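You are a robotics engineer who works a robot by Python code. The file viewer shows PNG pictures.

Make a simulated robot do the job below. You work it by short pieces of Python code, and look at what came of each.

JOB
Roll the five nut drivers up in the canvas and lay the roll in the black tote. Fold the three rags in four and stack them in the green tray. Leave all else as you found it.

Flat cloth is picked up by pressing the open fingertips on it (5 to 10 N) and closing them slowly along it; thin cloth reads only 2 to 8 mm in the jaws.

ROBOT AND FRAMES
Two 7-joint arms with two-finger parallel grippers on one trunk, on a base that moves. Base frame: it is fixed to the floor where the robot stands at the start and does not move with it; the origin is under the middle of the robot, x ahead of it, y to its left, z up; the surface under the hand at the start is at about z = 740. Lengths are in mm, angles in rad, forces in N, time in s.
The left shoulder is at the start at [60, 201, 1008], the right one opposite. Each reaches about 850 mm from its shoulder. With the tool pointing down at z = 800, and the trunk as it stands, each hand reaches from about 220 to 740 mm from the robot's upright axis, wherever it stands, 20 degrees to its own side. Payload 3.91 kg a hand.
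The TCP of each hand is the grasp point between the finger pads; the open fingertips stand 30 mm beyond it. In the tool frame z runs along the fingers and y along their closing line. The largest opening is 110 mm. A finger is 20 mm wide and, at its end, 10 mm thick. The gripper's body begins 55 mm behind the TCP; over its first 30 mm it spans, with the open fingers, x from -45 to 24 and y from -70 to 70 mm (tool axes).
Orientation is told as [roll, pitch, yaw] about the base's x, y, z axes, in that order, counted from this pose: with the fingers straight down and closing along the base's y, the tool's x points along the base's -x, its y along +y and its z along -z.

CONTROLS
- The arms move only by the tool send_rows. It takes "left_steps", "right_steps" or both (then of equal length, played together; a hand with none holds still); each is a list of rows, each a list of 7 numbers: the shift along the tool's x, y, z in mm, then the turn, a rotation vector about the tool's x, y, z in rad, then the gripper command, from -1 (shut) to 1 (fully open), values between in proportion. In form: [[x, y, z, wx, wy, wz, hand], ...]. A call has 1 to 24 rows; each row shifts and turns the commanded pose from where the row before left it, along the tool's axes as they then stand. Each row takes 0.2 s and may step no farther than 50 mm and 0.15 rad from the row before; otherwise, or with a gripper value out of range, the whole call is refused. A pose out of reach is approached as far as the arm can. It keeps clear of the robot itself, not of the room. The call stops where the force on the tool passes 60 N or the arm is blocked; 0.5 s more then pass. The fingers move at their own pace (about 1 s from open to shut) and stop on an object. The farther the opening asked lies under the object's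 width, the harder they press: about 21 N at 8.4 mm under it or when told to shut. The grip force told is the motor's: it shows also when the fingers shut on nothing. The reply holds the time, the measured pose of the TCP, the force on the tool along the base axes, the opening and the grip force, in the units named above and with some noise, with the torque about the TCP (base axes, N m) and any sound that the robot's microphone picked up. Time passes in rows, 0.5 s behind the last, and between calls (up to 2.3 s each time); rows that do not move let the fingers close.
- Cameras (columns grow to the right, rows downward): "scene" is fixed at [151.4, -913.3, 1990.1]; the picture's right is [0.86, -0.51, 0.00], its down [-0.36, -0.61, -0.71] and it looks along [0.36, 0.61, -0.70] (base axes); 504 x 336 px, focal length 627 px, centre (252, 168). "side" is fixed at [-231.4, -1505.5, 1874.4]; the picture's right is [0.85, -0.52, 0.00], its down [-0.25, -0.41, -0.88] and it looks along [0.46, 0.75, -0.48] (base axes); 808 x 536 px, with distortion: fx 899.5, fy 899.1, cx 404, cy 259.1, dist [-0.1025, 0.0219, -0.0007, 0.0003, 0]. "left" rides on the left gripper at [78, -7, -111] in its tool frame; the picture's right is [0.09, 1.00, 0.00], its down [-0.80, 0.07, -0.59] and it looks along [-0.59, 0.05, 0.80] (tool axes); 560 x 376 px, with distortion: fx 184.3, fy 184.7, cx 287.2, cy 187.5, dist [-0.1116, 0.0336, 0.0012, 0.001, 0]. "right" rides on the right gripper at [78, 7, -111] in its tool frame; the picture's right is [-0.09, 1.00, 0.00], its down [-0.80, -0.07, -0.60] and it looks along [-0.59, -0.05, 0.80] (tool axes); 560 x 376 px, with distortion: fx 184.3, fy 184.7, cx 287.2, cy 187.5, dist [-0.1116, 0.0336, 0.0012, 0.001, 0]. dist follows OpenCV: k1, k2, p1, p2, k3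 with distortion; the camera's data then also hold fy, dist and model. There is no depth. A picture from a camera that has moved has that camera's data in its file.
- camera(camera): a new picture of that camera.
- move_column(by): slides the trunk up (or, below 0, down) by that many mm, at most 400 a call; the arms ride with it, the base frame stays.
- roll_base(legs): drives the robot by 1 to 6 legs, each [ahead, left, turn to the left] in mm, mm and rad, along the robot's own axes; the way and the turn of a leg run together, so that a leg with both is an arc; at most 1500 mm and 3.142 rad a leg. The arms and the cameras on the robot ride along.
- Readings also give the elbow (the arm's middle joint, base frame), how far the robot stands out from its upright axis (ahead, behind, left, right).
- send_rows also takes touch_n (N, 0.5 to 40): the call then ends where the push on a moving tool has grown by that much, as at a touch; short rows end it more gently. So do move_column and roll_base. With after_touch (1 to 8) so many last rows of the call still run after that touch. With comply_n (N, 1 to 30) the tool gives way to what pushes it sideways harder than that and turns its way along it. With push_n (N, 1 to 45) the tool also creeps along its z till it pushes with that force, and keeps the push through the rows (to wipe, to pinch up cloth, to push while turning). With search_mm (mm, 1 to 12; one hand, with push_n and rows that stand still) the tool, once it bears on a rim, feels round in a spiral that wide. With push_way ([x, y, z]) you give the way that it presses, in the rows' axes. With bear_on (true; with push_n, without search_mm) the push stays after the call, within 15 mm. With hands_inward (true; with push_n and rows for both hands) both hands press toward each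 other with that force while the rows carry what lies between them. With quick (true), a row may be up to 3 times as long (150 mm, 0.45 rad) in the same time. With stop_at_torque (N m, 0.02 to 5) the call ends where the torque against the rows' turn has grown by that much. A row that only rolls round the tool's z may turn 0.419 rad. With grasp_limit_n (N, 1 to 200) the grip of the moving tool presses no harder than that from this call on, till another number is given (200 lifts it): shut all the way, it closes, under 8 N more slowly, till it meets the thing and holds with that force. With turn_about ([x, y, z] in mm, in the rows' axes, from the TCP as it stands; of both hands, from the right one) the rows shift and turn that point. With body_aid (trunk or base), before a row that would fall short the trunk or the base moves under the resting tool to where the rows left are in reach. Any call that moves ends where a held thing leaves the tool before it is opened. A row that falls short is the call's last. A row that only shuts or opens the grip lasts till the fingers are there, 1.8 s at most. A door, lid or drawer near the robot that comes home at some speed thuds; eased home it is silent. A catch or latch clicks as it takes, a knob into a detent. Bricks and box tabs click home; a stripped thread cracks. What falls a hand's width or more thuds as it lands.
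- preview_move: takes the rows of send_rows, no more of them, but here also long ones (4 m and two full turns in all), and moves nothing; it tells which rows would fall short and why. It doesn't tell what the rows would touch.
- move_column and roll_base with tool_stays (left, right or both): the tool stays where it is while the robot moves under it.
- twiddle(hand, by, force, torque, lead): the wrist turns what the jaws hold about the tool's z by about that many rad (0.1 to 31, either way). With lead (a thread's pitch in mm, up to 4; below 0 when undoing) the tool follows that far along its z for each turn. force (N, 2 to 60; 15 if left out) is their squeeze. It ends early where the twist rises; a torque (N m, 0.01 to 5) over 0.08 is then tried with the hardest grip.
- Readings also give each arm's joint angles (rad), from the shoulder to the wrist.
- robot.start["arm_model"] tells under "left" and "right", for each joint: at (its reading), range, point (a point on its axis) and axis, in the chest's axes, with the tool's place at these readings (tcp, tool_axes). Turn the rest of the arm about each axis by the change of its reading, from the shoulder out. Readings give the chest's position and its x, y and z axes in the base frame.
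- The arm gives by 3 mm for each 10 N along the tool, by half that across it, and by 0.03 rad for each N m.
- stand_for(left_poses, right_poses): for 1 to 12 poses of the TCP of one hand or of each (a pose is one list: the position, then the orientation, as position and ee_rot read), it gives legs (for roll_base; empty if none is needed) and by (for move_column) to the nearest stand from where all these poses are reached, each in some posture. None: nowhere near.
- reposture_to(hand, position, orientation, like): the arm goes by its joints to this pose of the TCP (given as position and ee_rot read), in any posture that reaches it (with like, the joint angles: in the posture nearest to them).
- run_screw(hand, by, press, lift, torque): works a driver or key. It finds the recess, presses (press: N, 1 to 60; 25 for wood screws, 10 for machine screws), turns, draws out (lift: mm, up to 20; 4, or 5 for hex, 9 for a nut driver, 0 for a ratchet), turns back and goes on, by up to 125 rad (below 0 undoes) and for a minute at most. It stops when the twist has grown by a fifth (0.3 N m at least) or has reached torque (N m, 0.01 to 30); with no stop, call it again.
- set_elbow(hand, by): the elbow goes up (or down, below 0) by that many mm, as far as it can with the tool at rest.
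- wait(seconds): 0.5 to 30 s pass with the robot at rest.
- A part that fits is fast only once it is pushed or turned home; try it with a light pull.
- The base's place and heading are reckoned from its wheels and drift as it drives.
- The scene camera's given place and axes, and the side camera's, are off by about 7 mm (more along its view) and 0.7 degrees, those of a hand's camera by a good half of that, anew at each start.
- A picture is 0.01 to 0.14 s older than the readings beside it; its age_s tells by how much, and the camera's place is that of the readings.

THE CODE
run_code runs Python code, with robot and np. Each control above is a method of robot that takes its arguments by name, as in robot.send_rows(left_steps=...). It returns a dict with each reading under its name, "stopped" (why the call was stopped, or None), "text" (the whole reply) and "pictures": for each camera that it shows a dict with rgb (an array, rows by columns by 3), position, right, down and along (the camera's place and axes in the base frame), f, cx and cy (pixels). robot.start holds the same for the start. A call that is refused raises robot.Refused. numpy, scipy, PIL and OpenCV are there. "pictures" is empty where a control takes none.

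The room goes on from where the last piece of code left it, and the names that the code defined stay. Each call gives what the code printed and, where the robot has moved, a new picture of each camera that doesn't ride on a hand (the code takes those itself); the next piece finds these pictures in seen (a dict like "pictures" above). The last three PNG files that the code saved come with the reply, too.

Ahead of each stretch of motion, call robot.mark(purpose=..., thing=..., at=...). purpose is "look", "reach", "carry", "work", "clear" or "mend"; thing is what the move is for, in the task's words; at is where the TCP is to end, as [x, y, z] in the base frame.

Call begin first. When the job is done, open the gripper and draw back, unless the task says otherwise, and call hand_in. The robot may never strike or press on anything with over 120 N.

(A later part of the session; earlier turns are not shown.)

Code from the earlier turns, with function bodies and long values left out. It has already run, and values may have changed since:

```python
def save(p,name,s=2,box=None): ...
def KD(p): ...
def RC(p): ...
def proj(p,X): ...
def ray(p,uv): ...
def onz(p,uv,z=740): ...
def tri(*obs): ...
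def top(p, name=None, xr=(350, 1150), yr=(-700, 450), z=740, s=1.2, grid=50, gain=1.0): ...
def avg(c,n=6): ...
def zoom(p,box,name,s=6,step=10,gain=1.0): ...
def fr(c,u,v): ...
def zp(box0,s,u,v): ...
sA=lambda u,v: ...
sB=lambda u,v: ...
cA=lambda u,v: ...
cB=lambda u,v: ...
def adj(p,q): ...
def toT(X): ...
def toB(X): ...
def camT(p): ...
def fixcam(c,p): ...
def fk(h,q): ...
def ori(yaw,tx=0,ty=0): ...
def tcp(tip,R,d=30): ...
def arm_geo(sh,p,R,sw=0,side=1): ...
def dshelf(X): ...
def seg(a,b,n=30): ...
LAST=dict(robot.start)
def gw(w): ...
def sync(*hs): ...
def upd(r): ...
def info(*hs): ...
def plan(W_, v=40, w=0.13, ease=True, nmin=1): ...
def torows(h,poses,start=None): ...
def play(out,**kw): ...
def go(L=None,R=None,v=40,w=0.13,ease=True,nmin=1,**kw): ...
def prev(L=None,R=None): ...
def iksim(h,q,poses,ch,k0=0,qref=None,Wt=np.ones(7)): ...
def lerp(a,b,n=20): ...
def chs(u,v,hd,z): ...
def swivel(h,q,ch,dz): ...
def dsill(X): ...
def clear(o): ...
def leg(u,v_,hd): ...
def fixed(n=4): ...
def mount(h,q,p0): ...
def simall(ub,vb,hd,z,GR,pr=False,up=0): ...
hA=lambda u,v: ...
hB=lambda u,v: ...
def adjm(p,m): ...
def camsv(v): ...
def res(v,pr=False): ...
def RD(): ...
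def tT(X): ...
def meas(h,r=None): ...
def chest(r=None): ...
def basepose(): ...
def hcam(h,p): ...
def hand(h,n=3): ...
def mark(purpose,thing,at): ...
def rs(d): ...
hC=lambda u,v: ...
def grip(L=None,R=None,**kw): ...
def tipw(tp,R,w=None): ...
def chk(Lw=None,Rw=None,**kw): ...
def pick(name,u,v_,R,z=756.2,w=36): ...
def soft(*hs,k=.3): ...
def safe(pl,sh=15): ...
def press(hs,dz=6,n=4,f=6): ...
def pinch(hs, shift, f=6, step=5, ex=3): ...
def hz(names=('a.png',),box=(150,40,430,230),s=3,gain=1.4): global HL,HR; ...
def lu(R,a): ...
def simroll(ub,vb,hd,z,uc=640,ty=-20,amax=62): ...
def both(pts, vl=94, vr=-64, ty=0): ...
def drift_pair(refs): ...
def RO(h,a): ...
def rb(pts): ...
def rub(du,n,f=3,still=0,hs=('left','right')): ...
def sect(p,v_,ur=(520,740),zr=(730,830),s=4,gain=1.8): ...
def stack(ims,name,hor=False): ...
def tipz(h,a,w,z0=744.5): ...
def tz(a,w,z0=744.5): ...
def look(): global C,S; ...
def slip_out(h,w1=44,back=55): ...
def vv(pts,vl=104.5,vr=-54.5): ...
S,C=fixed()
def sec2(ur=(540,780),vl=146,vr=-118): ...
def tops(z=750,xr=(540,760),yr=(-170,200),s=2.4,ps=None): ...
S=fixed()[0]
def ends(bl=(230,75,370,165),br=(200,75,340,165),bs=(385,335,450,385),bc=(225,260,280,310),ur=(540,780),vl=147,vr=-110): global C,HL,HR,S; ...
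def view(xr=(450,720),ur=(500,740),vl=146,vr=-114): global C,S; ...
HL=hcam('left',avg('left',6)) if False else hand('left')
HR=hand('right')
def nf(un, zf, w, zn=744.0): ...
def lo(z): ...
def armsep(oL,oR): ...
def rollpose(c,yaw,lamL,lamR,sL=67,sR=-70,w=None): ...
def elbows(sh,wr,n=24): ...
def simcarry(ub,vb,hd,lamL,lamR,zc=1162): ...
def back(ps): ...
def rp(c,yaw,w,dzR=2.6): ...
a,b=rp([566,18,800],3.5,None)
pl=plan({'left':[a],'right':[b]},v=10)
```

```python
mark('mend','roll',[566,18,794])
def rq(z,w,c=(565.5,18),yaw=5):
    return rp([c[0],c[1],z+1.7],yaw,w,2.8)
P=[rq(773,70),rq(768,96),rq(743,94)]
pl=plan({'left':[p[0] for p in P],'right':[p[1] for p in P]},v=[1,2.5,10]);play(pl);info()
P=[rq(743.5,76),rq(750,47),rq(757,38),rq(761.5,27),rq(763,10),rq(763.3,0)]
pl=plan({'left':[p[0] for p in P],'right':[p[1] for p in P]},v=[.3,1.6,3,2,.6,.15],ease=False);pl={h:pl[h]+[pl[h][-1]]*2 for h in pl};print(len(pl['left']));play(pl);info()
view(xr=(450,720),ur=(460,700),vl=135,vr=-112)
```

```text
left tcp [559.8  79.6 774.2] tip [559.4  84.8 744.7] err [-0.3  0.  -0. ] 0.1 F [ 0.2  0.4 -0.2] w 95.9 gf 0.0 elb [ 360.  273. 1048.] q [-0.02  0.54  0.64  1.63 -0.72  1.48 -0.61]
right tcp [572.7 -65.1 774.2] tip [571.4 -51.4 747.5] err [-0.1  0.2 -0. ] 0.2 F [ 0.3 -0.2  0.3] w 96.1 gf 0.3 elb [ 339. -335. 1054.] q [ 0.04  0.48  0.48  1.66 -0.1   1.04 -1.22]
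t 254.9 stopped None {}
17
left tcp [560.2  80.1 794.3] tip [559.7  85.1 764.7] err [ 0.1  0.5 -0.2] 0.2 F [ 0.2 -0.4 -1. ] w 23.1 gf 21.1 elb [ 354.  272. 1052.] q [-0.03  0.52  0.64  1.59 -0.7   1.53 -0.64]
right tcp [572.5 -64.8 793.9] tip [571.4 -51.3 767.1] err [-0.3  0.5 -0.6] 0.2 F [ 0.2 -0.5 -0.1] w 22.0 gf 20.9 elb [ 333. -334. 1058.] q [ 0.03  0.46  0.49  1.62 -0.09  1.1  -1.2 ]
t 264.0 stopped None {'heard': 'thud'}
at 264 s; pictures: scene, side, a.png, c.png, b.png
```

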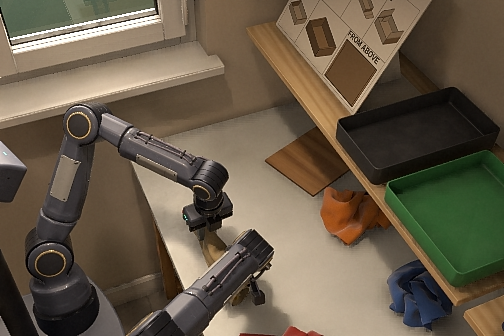

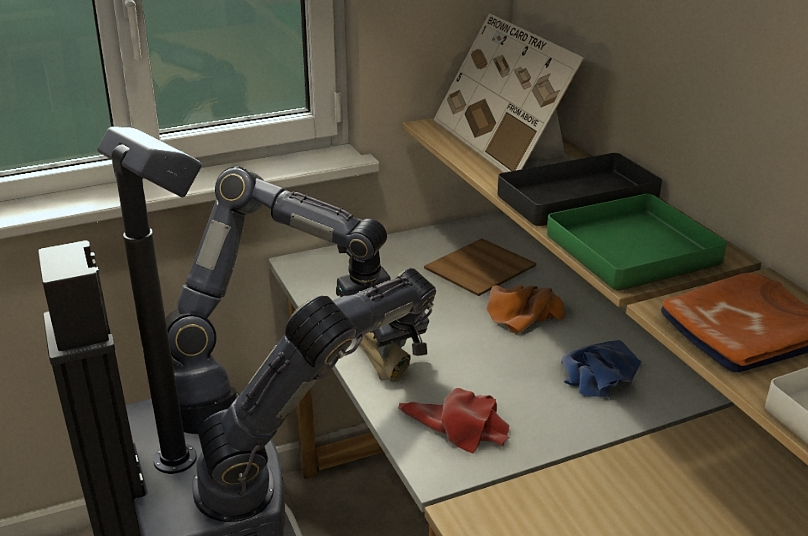

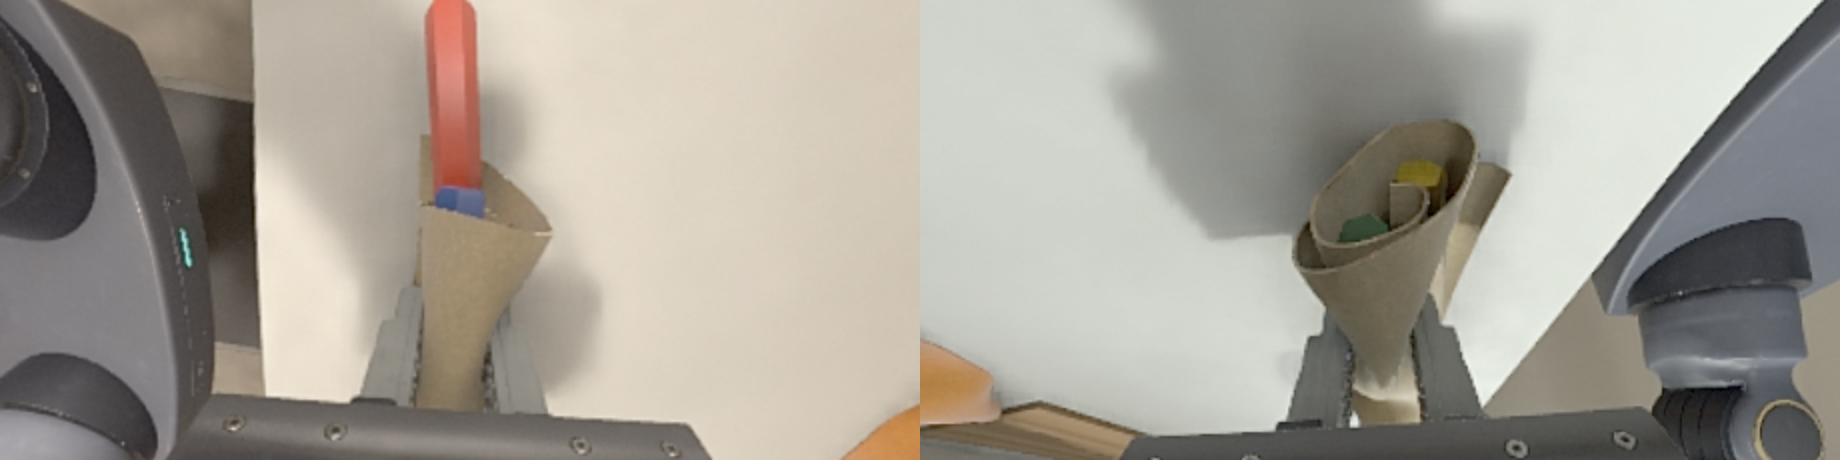

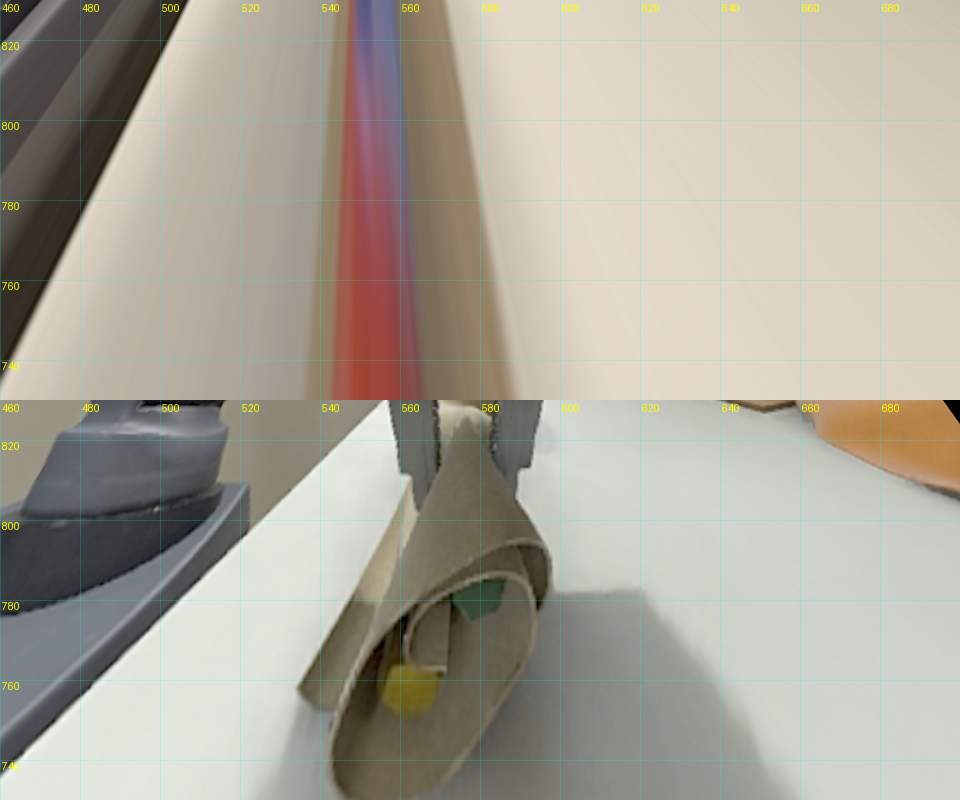

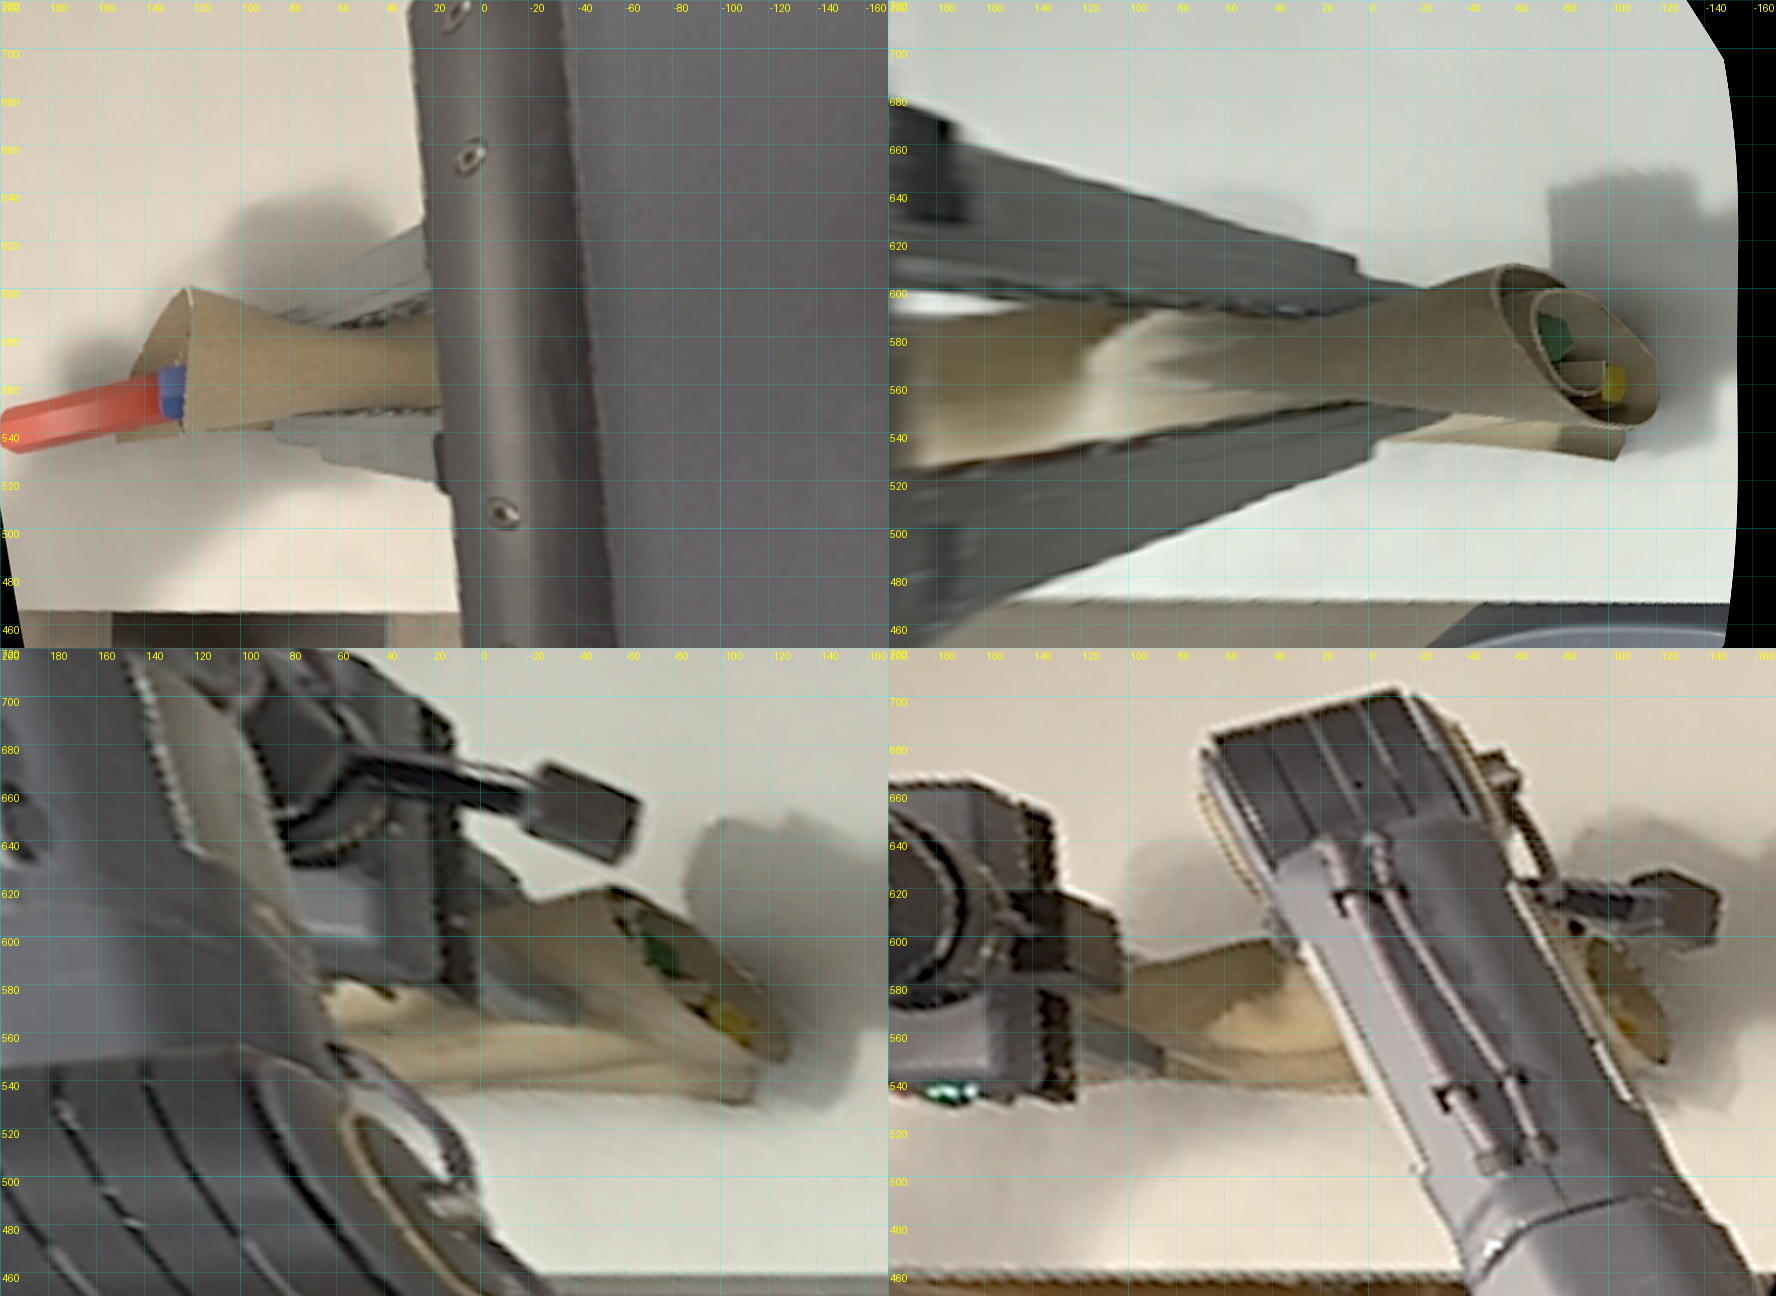

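```python
print(LAST['text'])
stack([zoom(HL,(0,0,560,376),'a.png',2,0,1.6),zoom(HR,(0,0,560,376),'a.png',2,0,1.6)],'a.png',False)
zoom(S,(200,120,620,536),'b.png',4,0,1.8)
zoom(C,(60,60,420,336),'c.png',5,0,1.5)
```

```text
t: 264.0
left_position: [564.8, 6.5, 794.3]
left_ee_rot: [-0.002, 0.171, -1.613]
left_force: [0.1, -0.4, -1.0]
left_mean force: [0.1, 0.22, -1.32]
left_ft_torque: [0.03, -0.01, 0.0]
left_width: 23.1
left_finger_force: 21.1
left_joint angles: [-0.033, 0.52, 0.644, 1.588, -0.695, 1.532, -0.639]
left_elbow: [386.0, 224.0, 1052.0]
right_position: [558.5, -138.7, 793.9]
right_ee_rot: [-0.003, -0.469, 1.534]
right_force: [0.1, -0.5, -0.1]
right_mean force: [0.06, -0.79, -0.1]
right_ft_torque: [-0.01, 0.02, 0.02]
right_width: 22.0
right_finger_force: 20.9
right_joint angles: [0.028, 0.456, 0.487, 1.623, -0.094, 1.098, -1.203]
right_elbow: [287.0, -374.0, 1058.0]
left joints allow a turn about the tool's z of: [2.618, -3.84]
right joints allow a turn about the tool's z of: [5.061, -2.618]
trunk travel left (down, up): [-218.0, 372.0]
robot x, y, heading: [121.7, -39.5, -0.132]
stands out: [510.0, 290.0, 370.0, 390.0]
chest position: [122.3, -40.2, 774.0]
chest axes: [[0.9912, -0.1322, -0.0019], [0.1322, 0.9912, 0.0], [0.0019, -0.0003, 1.0]]
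heard: thud
stops so far: 1
at 264 s; pictures: a.png, b.png, c.png
```

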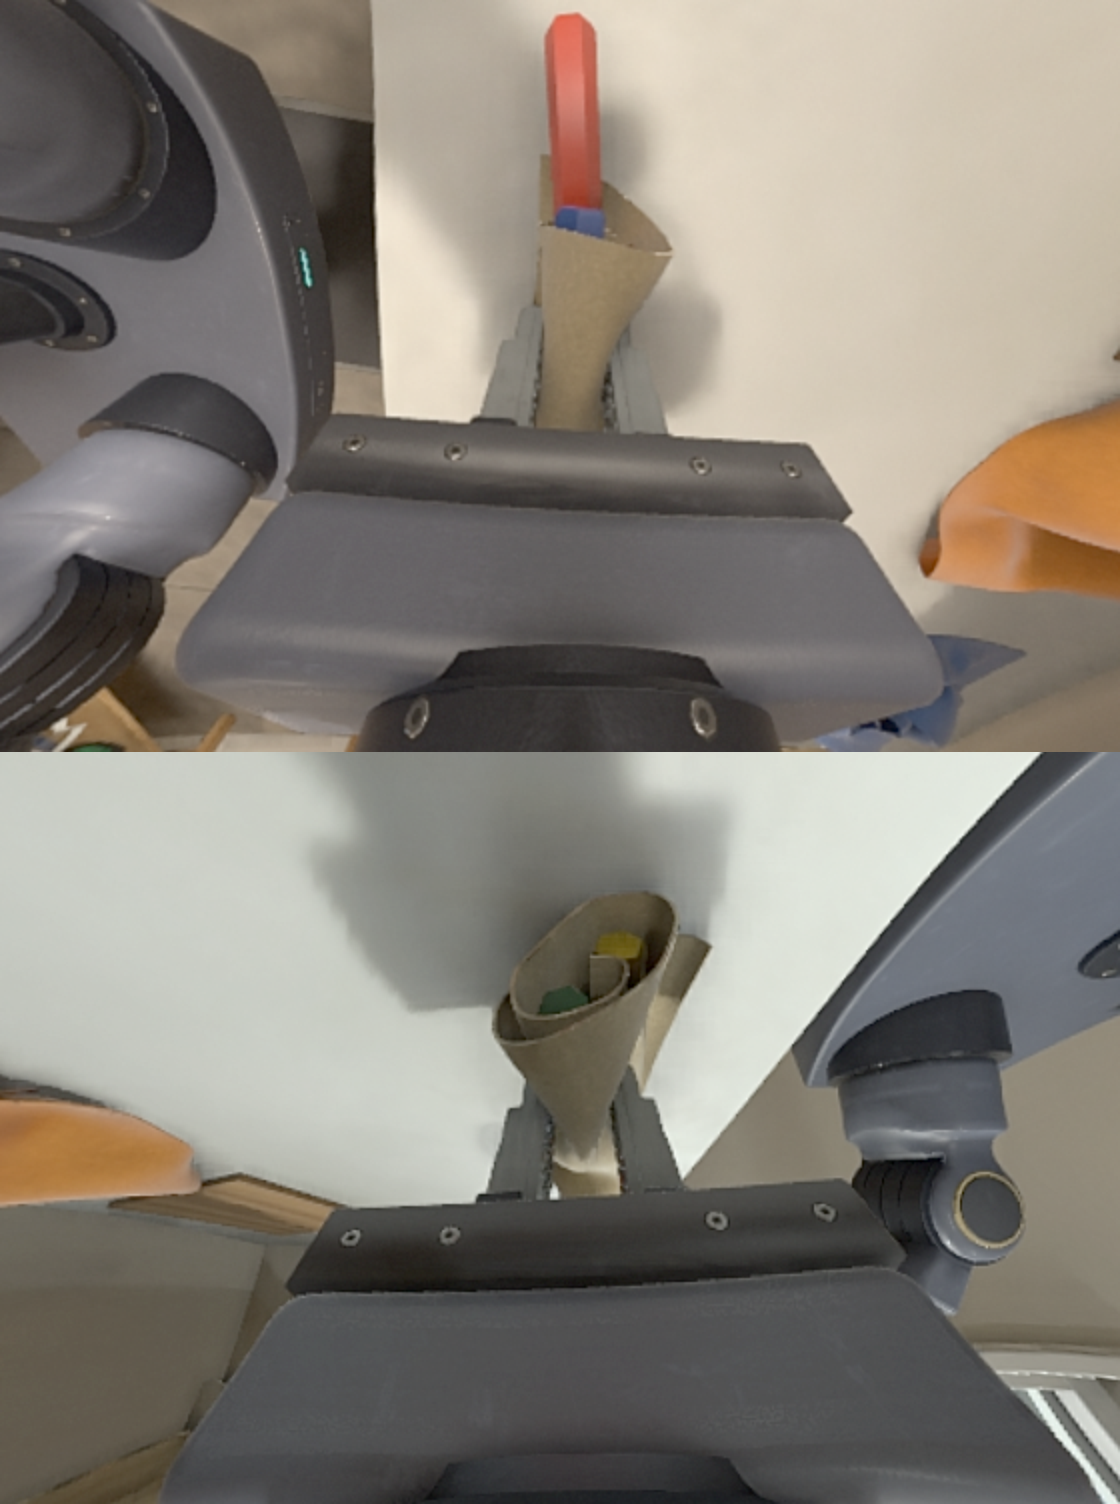

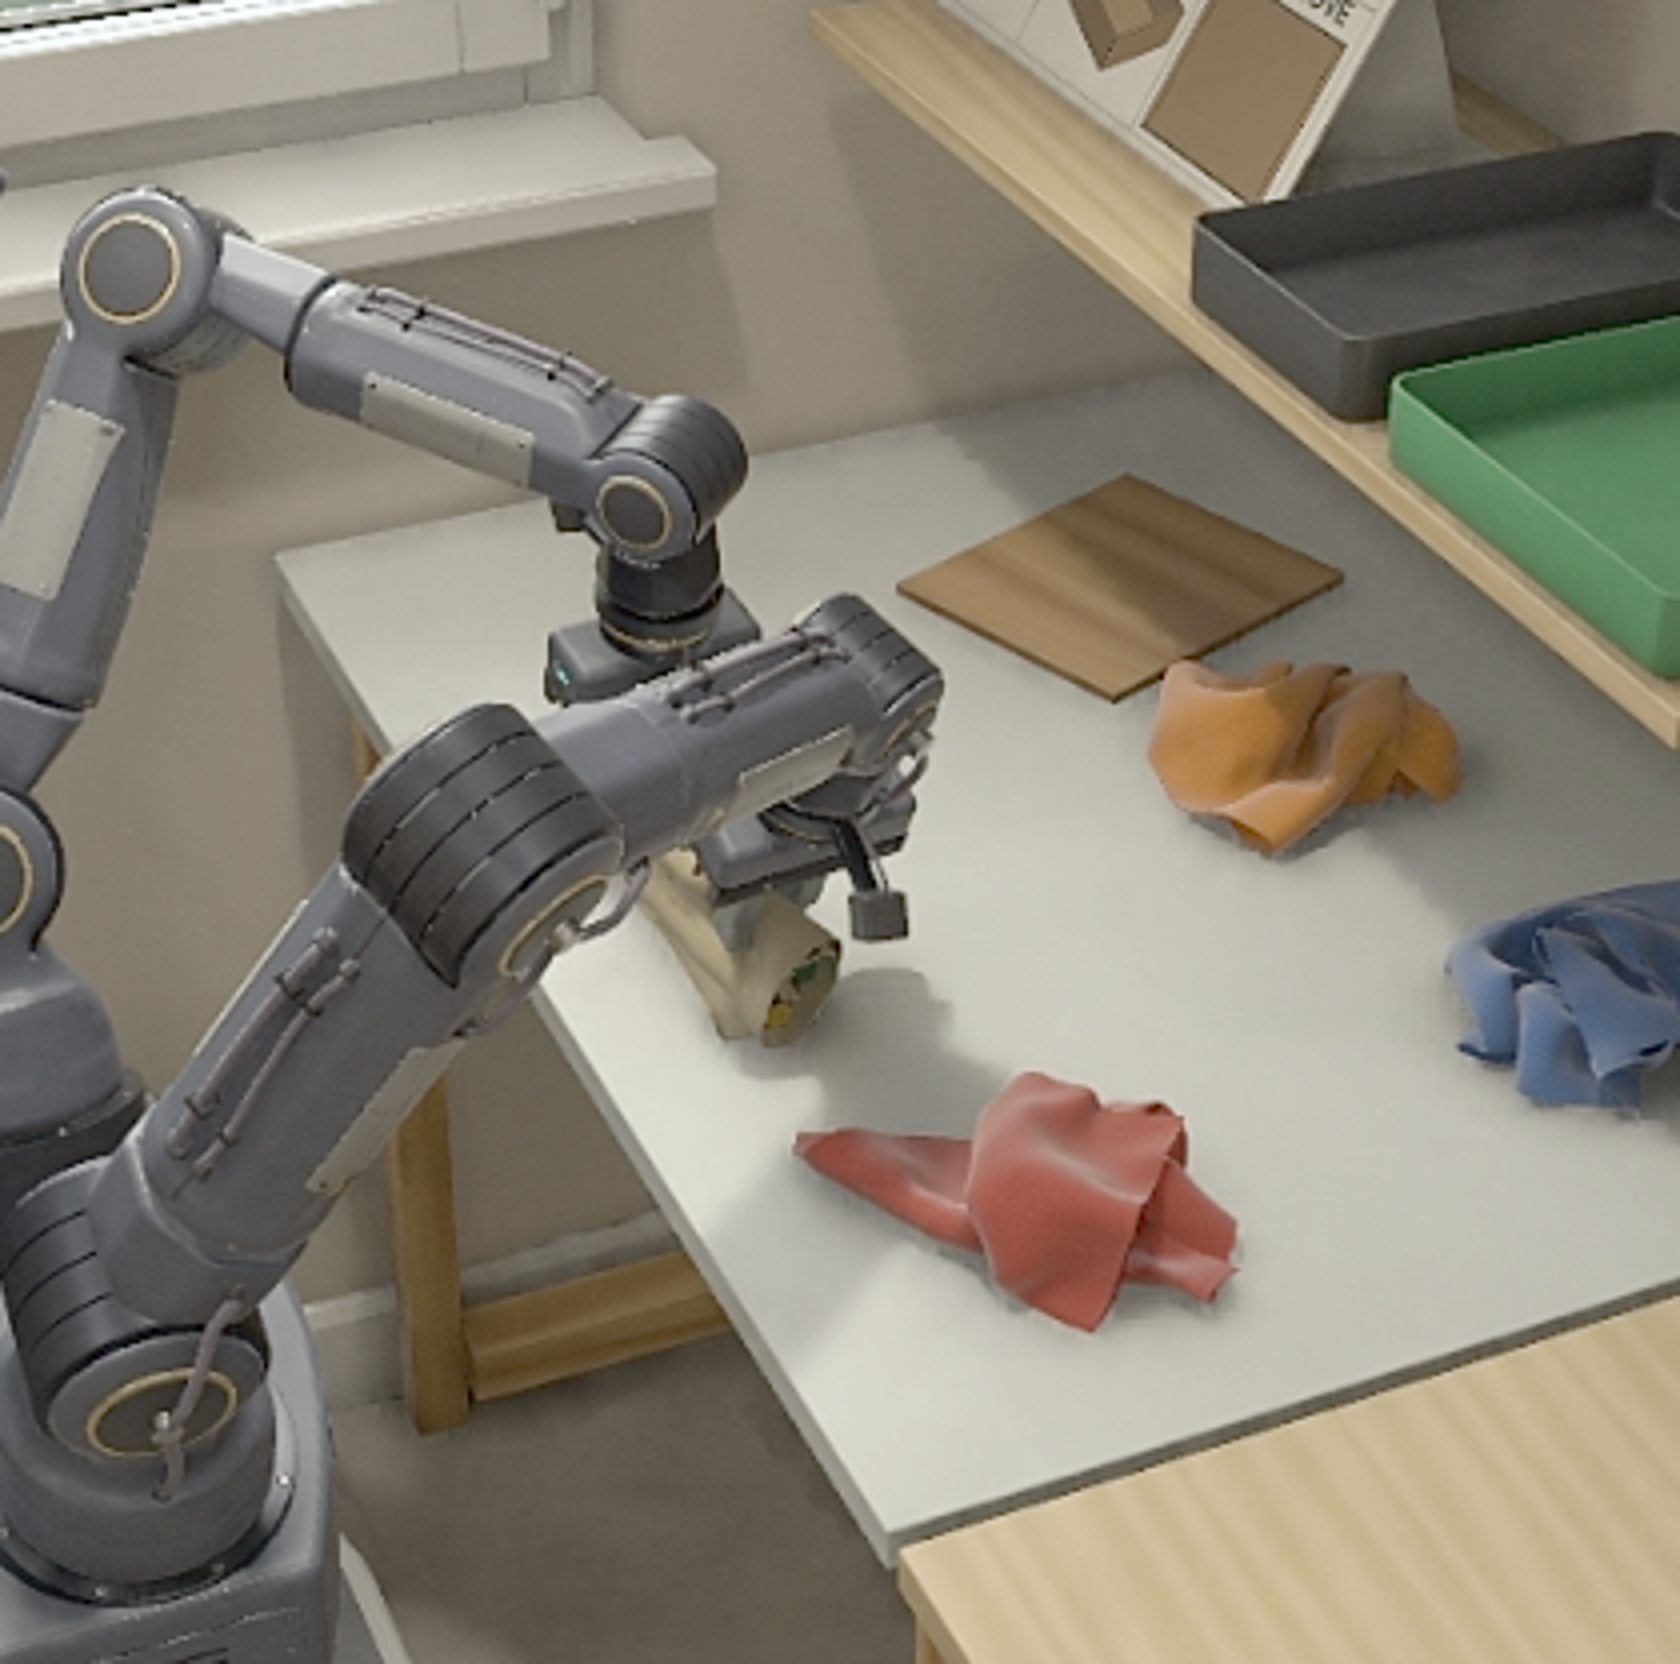

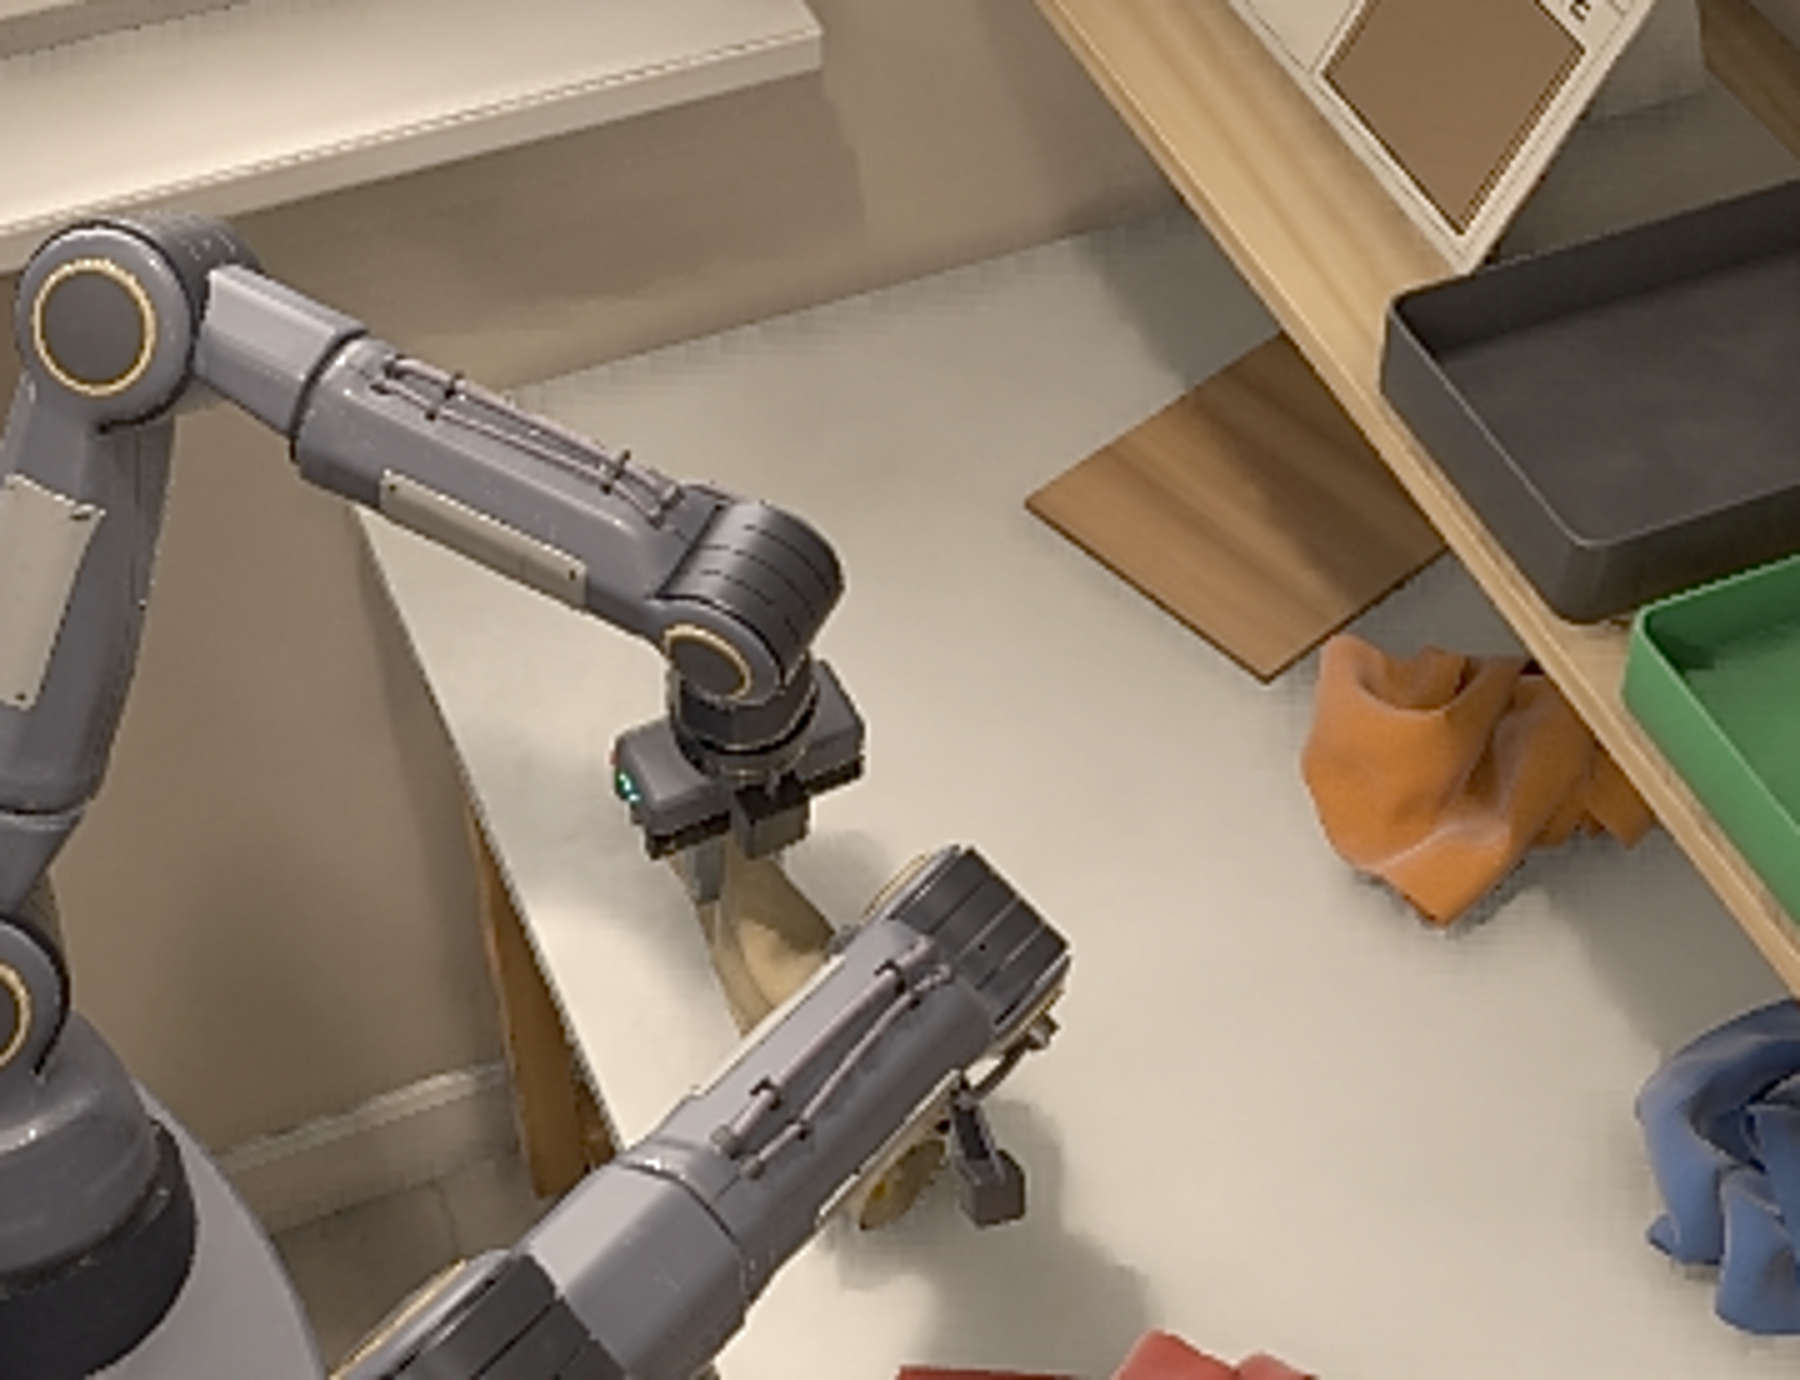

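```python
mark('mend','red nut driver',[538,228,790])
RL=ori(-80,0,-24)
a1=rq(760,30)[0];a2=rq(752,50)[0];a3=rq(750,72)[0]
pl=plan({'left':[a1,a2,a3]},v=[2,2,.6],ease=False);play(pl);info('left')
L=[tipw([559,92,800],ori(-85,0,4),72),tipw([548,170,815],ori(-82,0,-14),30),tipw([538,218,788],RL,0)]
pl=plan({'left':L},v=[20,30,24]);safe(pl);play(pl);soft('left');info()
HL=hand('left');HR=hand('right');S,C=fixed()
stack([zoom(HL,(180,60,400,230),'a.png',4,0,1.6),zoom(HR,(180,40,400,210),'a.png',4,0,1.6)],'a.png',True)
tops(752,xr=(460,680),yr=(-150,260),s=2.2)
```

```text
left tcp [560.8  79.5 781.1] tip [560.3  84.7 751.5] err [ 0.7 -0.  -0.1] 0.2 F [0.3 0.3 0.1] w 72.6 gf 0.0 elb [ 358.  271. 1049.] q [-0.03  0.53  0.64  1.61 -0.7   1.5  -0.63]
t 265.9 stopped None {'heard': 'thud'}
left 10 {'shelf': 235, 'elbv': 319, 'sill': 87, 'err': 0, 'elb': [219.0, 319.0, 1080.0], 'q': [0.71, 0.13, 0.62, 1.71, -0.0, 1.26, -1.49]}
left tcp [535.6 230.4 815.5] tip [537.7 218.5 788.1] err [0. 0. 0.] 0.1 F [0.  0.4 0.9] w 0.0 gf 16.7 elb [ 216.  314. 1082.] q [ 0.66  0.11  0.57  1.72  0.01  1.26 -1.5 ]
right tcp [572.9 -65.  794. ] tip [571.7 -51.5 767.2] err [ 0.1  0.3 -0.5] 0.2 F [-0.1 -0.  -0.3] w 22.0 gf 20.1 elb [ 333. -334. 1058.] q [ 0.03  0.46  0.49  1.62 -0.09  1.1  -1.2 ]
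t 268.5 stopped None {'heard': 'thud'}
at 269 s; pictures: scene, side, a.png, b.png
```

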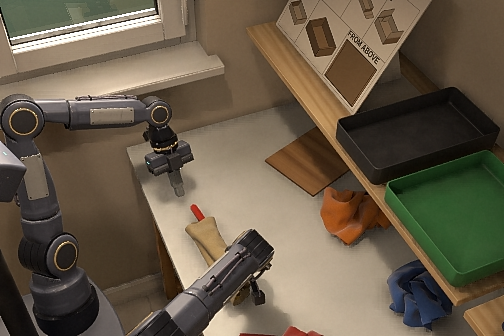

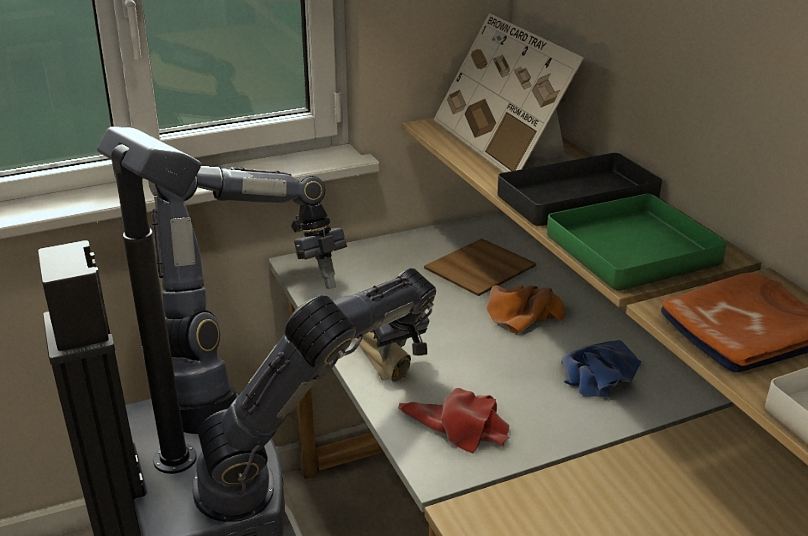

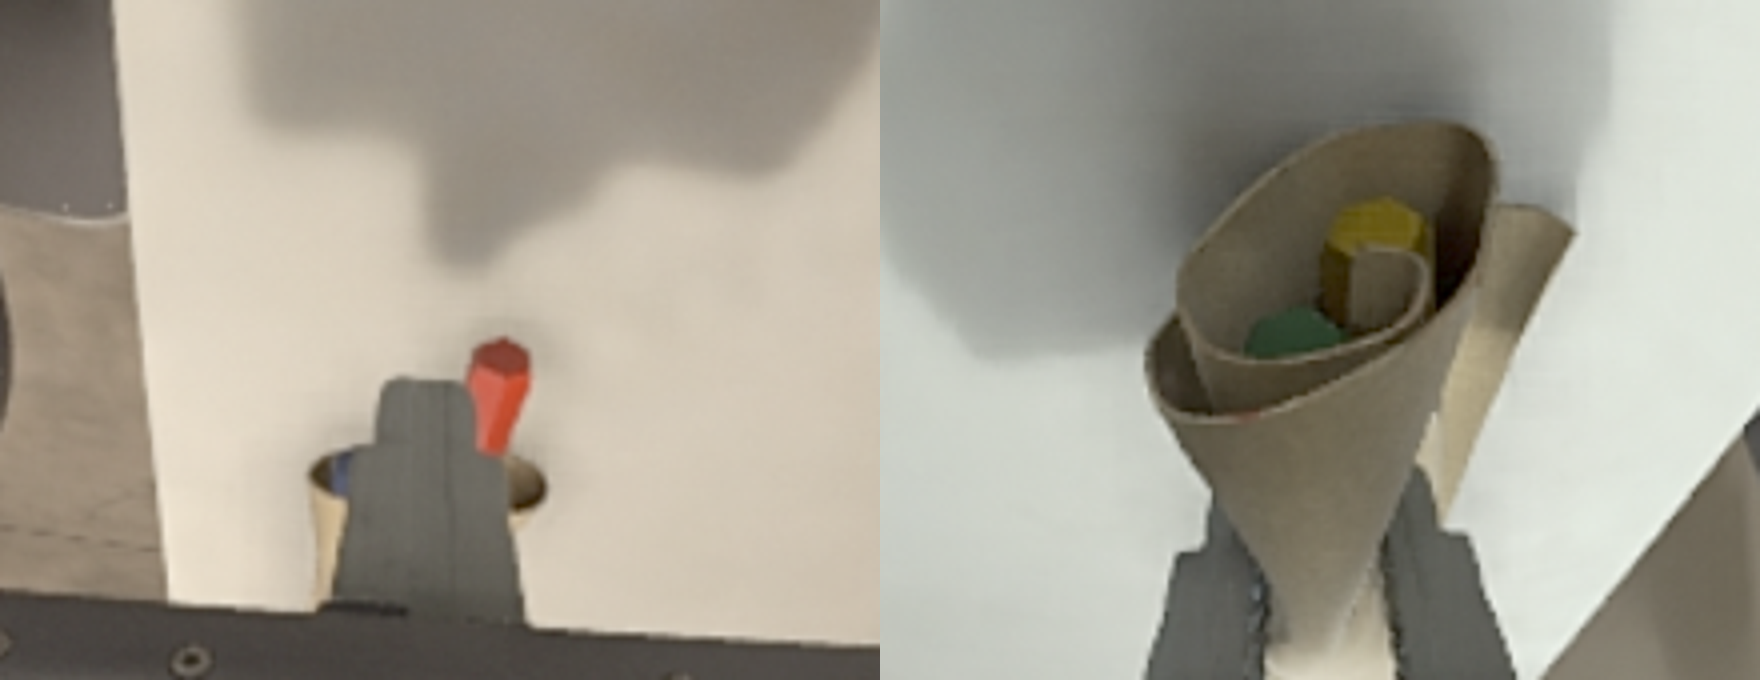

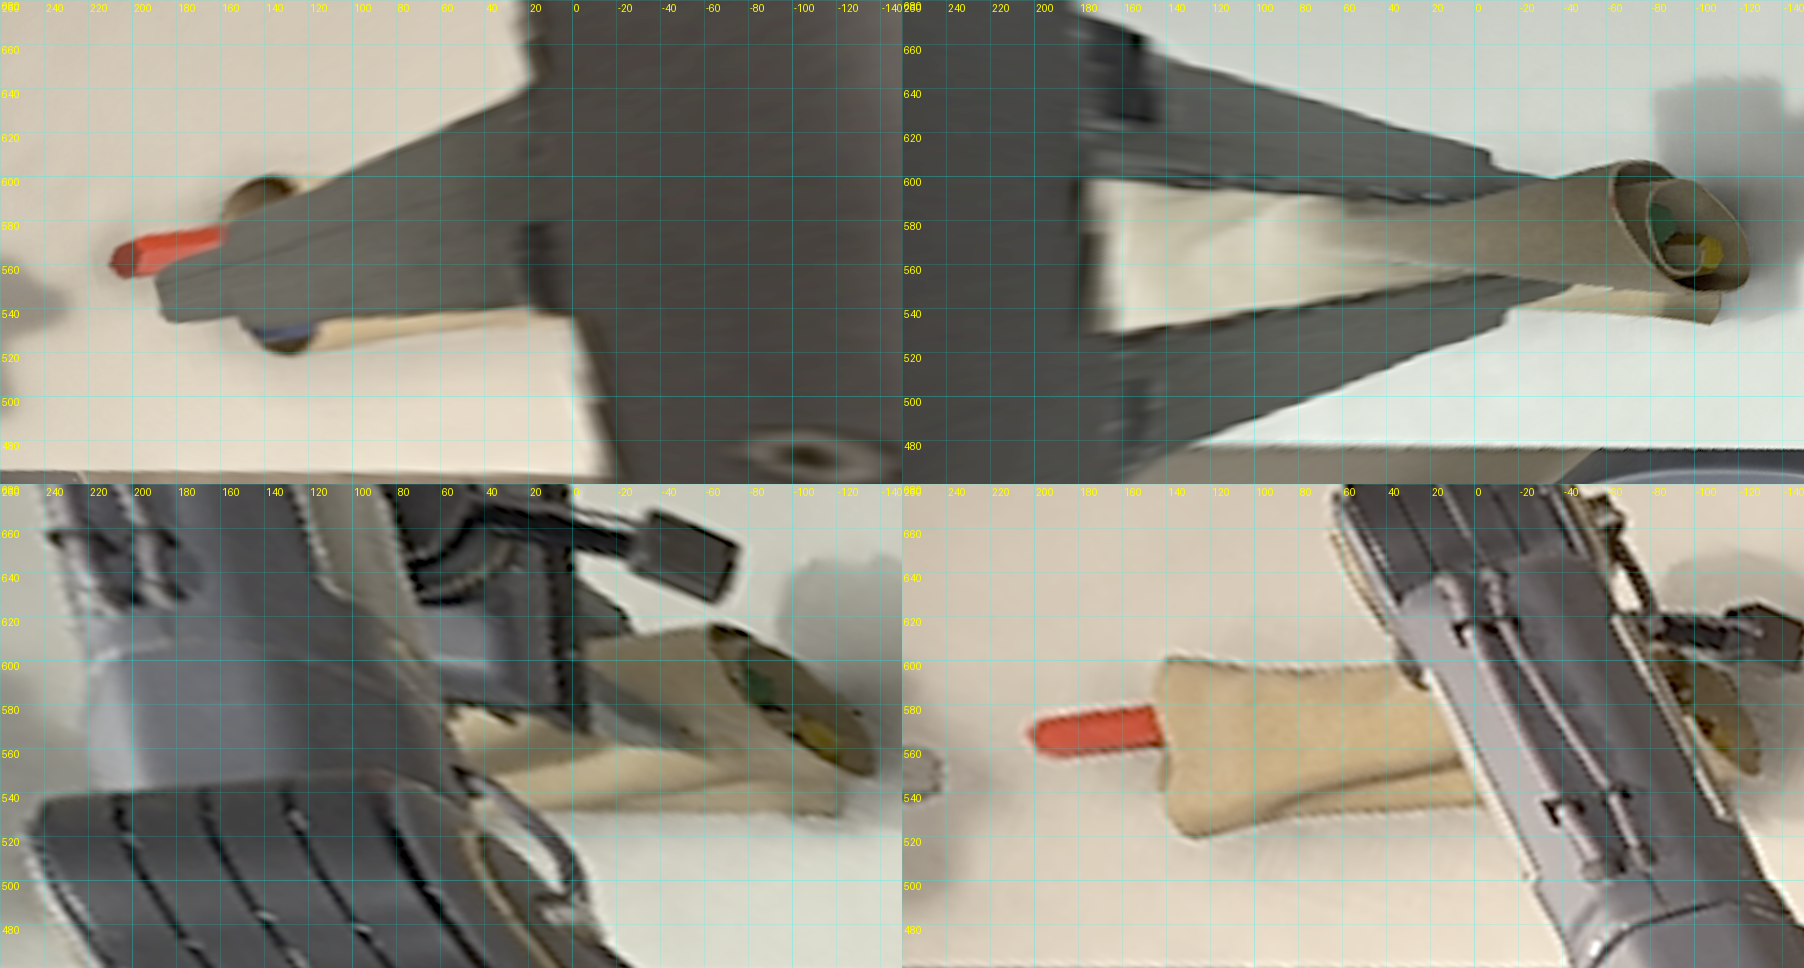

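```python
print('heard' in LAST['text'])
_upd=upd
def upd(r):
    LAST.pop('heard',None);x=_upd(r)
    if 'heard' in r:print('HEARD',r['heard'],r['t'])
    return x
RL=ori(-83,0,-24)
L=[tipw([561,221,760],RL,0),tipw([562,217,750],RL,0)];pl=plan({'left':L},v=[14,8]);play(pl);soft('left')
L=[tipw([563,210,749.5],RL,0),tipw([571,137,749.5],RL,0)];pl=plan({'left':L},v=[6,9]);safe(pl);play(pl);info()
L=[tipw([569,150,754],RL,10),tipw([562,148,785],ori(-85,0,-22),70)];pl=plan({'left':L},v=[7,8]);play(pl);info('left')
HL=hand('left');HR=hand('right');S,C=fixed()
stack([zoom(HL,(180,60,400,230),'a.png',4,0,1.9),zoom(HR,(180,40,400,210),'a.png',4,0,1.6)],'a.png',True)
tops(752,xr=(460,680),yr=(-150,260),s=2.2)
```

```text
False
left 11 {'shelf': 248, 'elbv': 338, 'sill': 65, 'err': 0, 'elb': [280.0, 331.0, 1061.0], 'q': [0.45, 0.31, 0.6, 1.73, -0.13, 1.1, -1.27]}
left tcp [569.9 149.1 777.6] tip [571.3 137.  750.2] err [0.4 0.  0.7] 0.2 F [0.2 1.2 1.4] w 0.0 gf 16.5 elb [ 278.  332. 1060.] q [ 0.48  0.31  0.64  1.73 -0.14  1.1  -1.26]
right tcp [572.7 -64.7 794.2] tip [571.5 -51.3 767.4] err [-0.1  0.6 -0.3] 0.4 F [-0.  -0.6 -0.2] w 22.0 gf 20.8 elb [ 333. -334. 1057.] q [ 0.03  0.46  0.49  1.62 -0.1   1.1  -1.2 ]
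t 272.8 stopped None {}
left tcp [561.4 158.8 813.8] tip [562.6 147.6 786. ] err [ 0.4 -0.4  1. ] 0.4 F [-0.1 -0.2  1. ] w 69.5 gf 0.1 elb [ 258.  324. 1069.] q [ 0.48  0.24  0.65  1.67 -0.13  1.23 -1.28]
t 274.8 stopped None {}
at 275 s; pictures: scene, side, a.png, b.png
```

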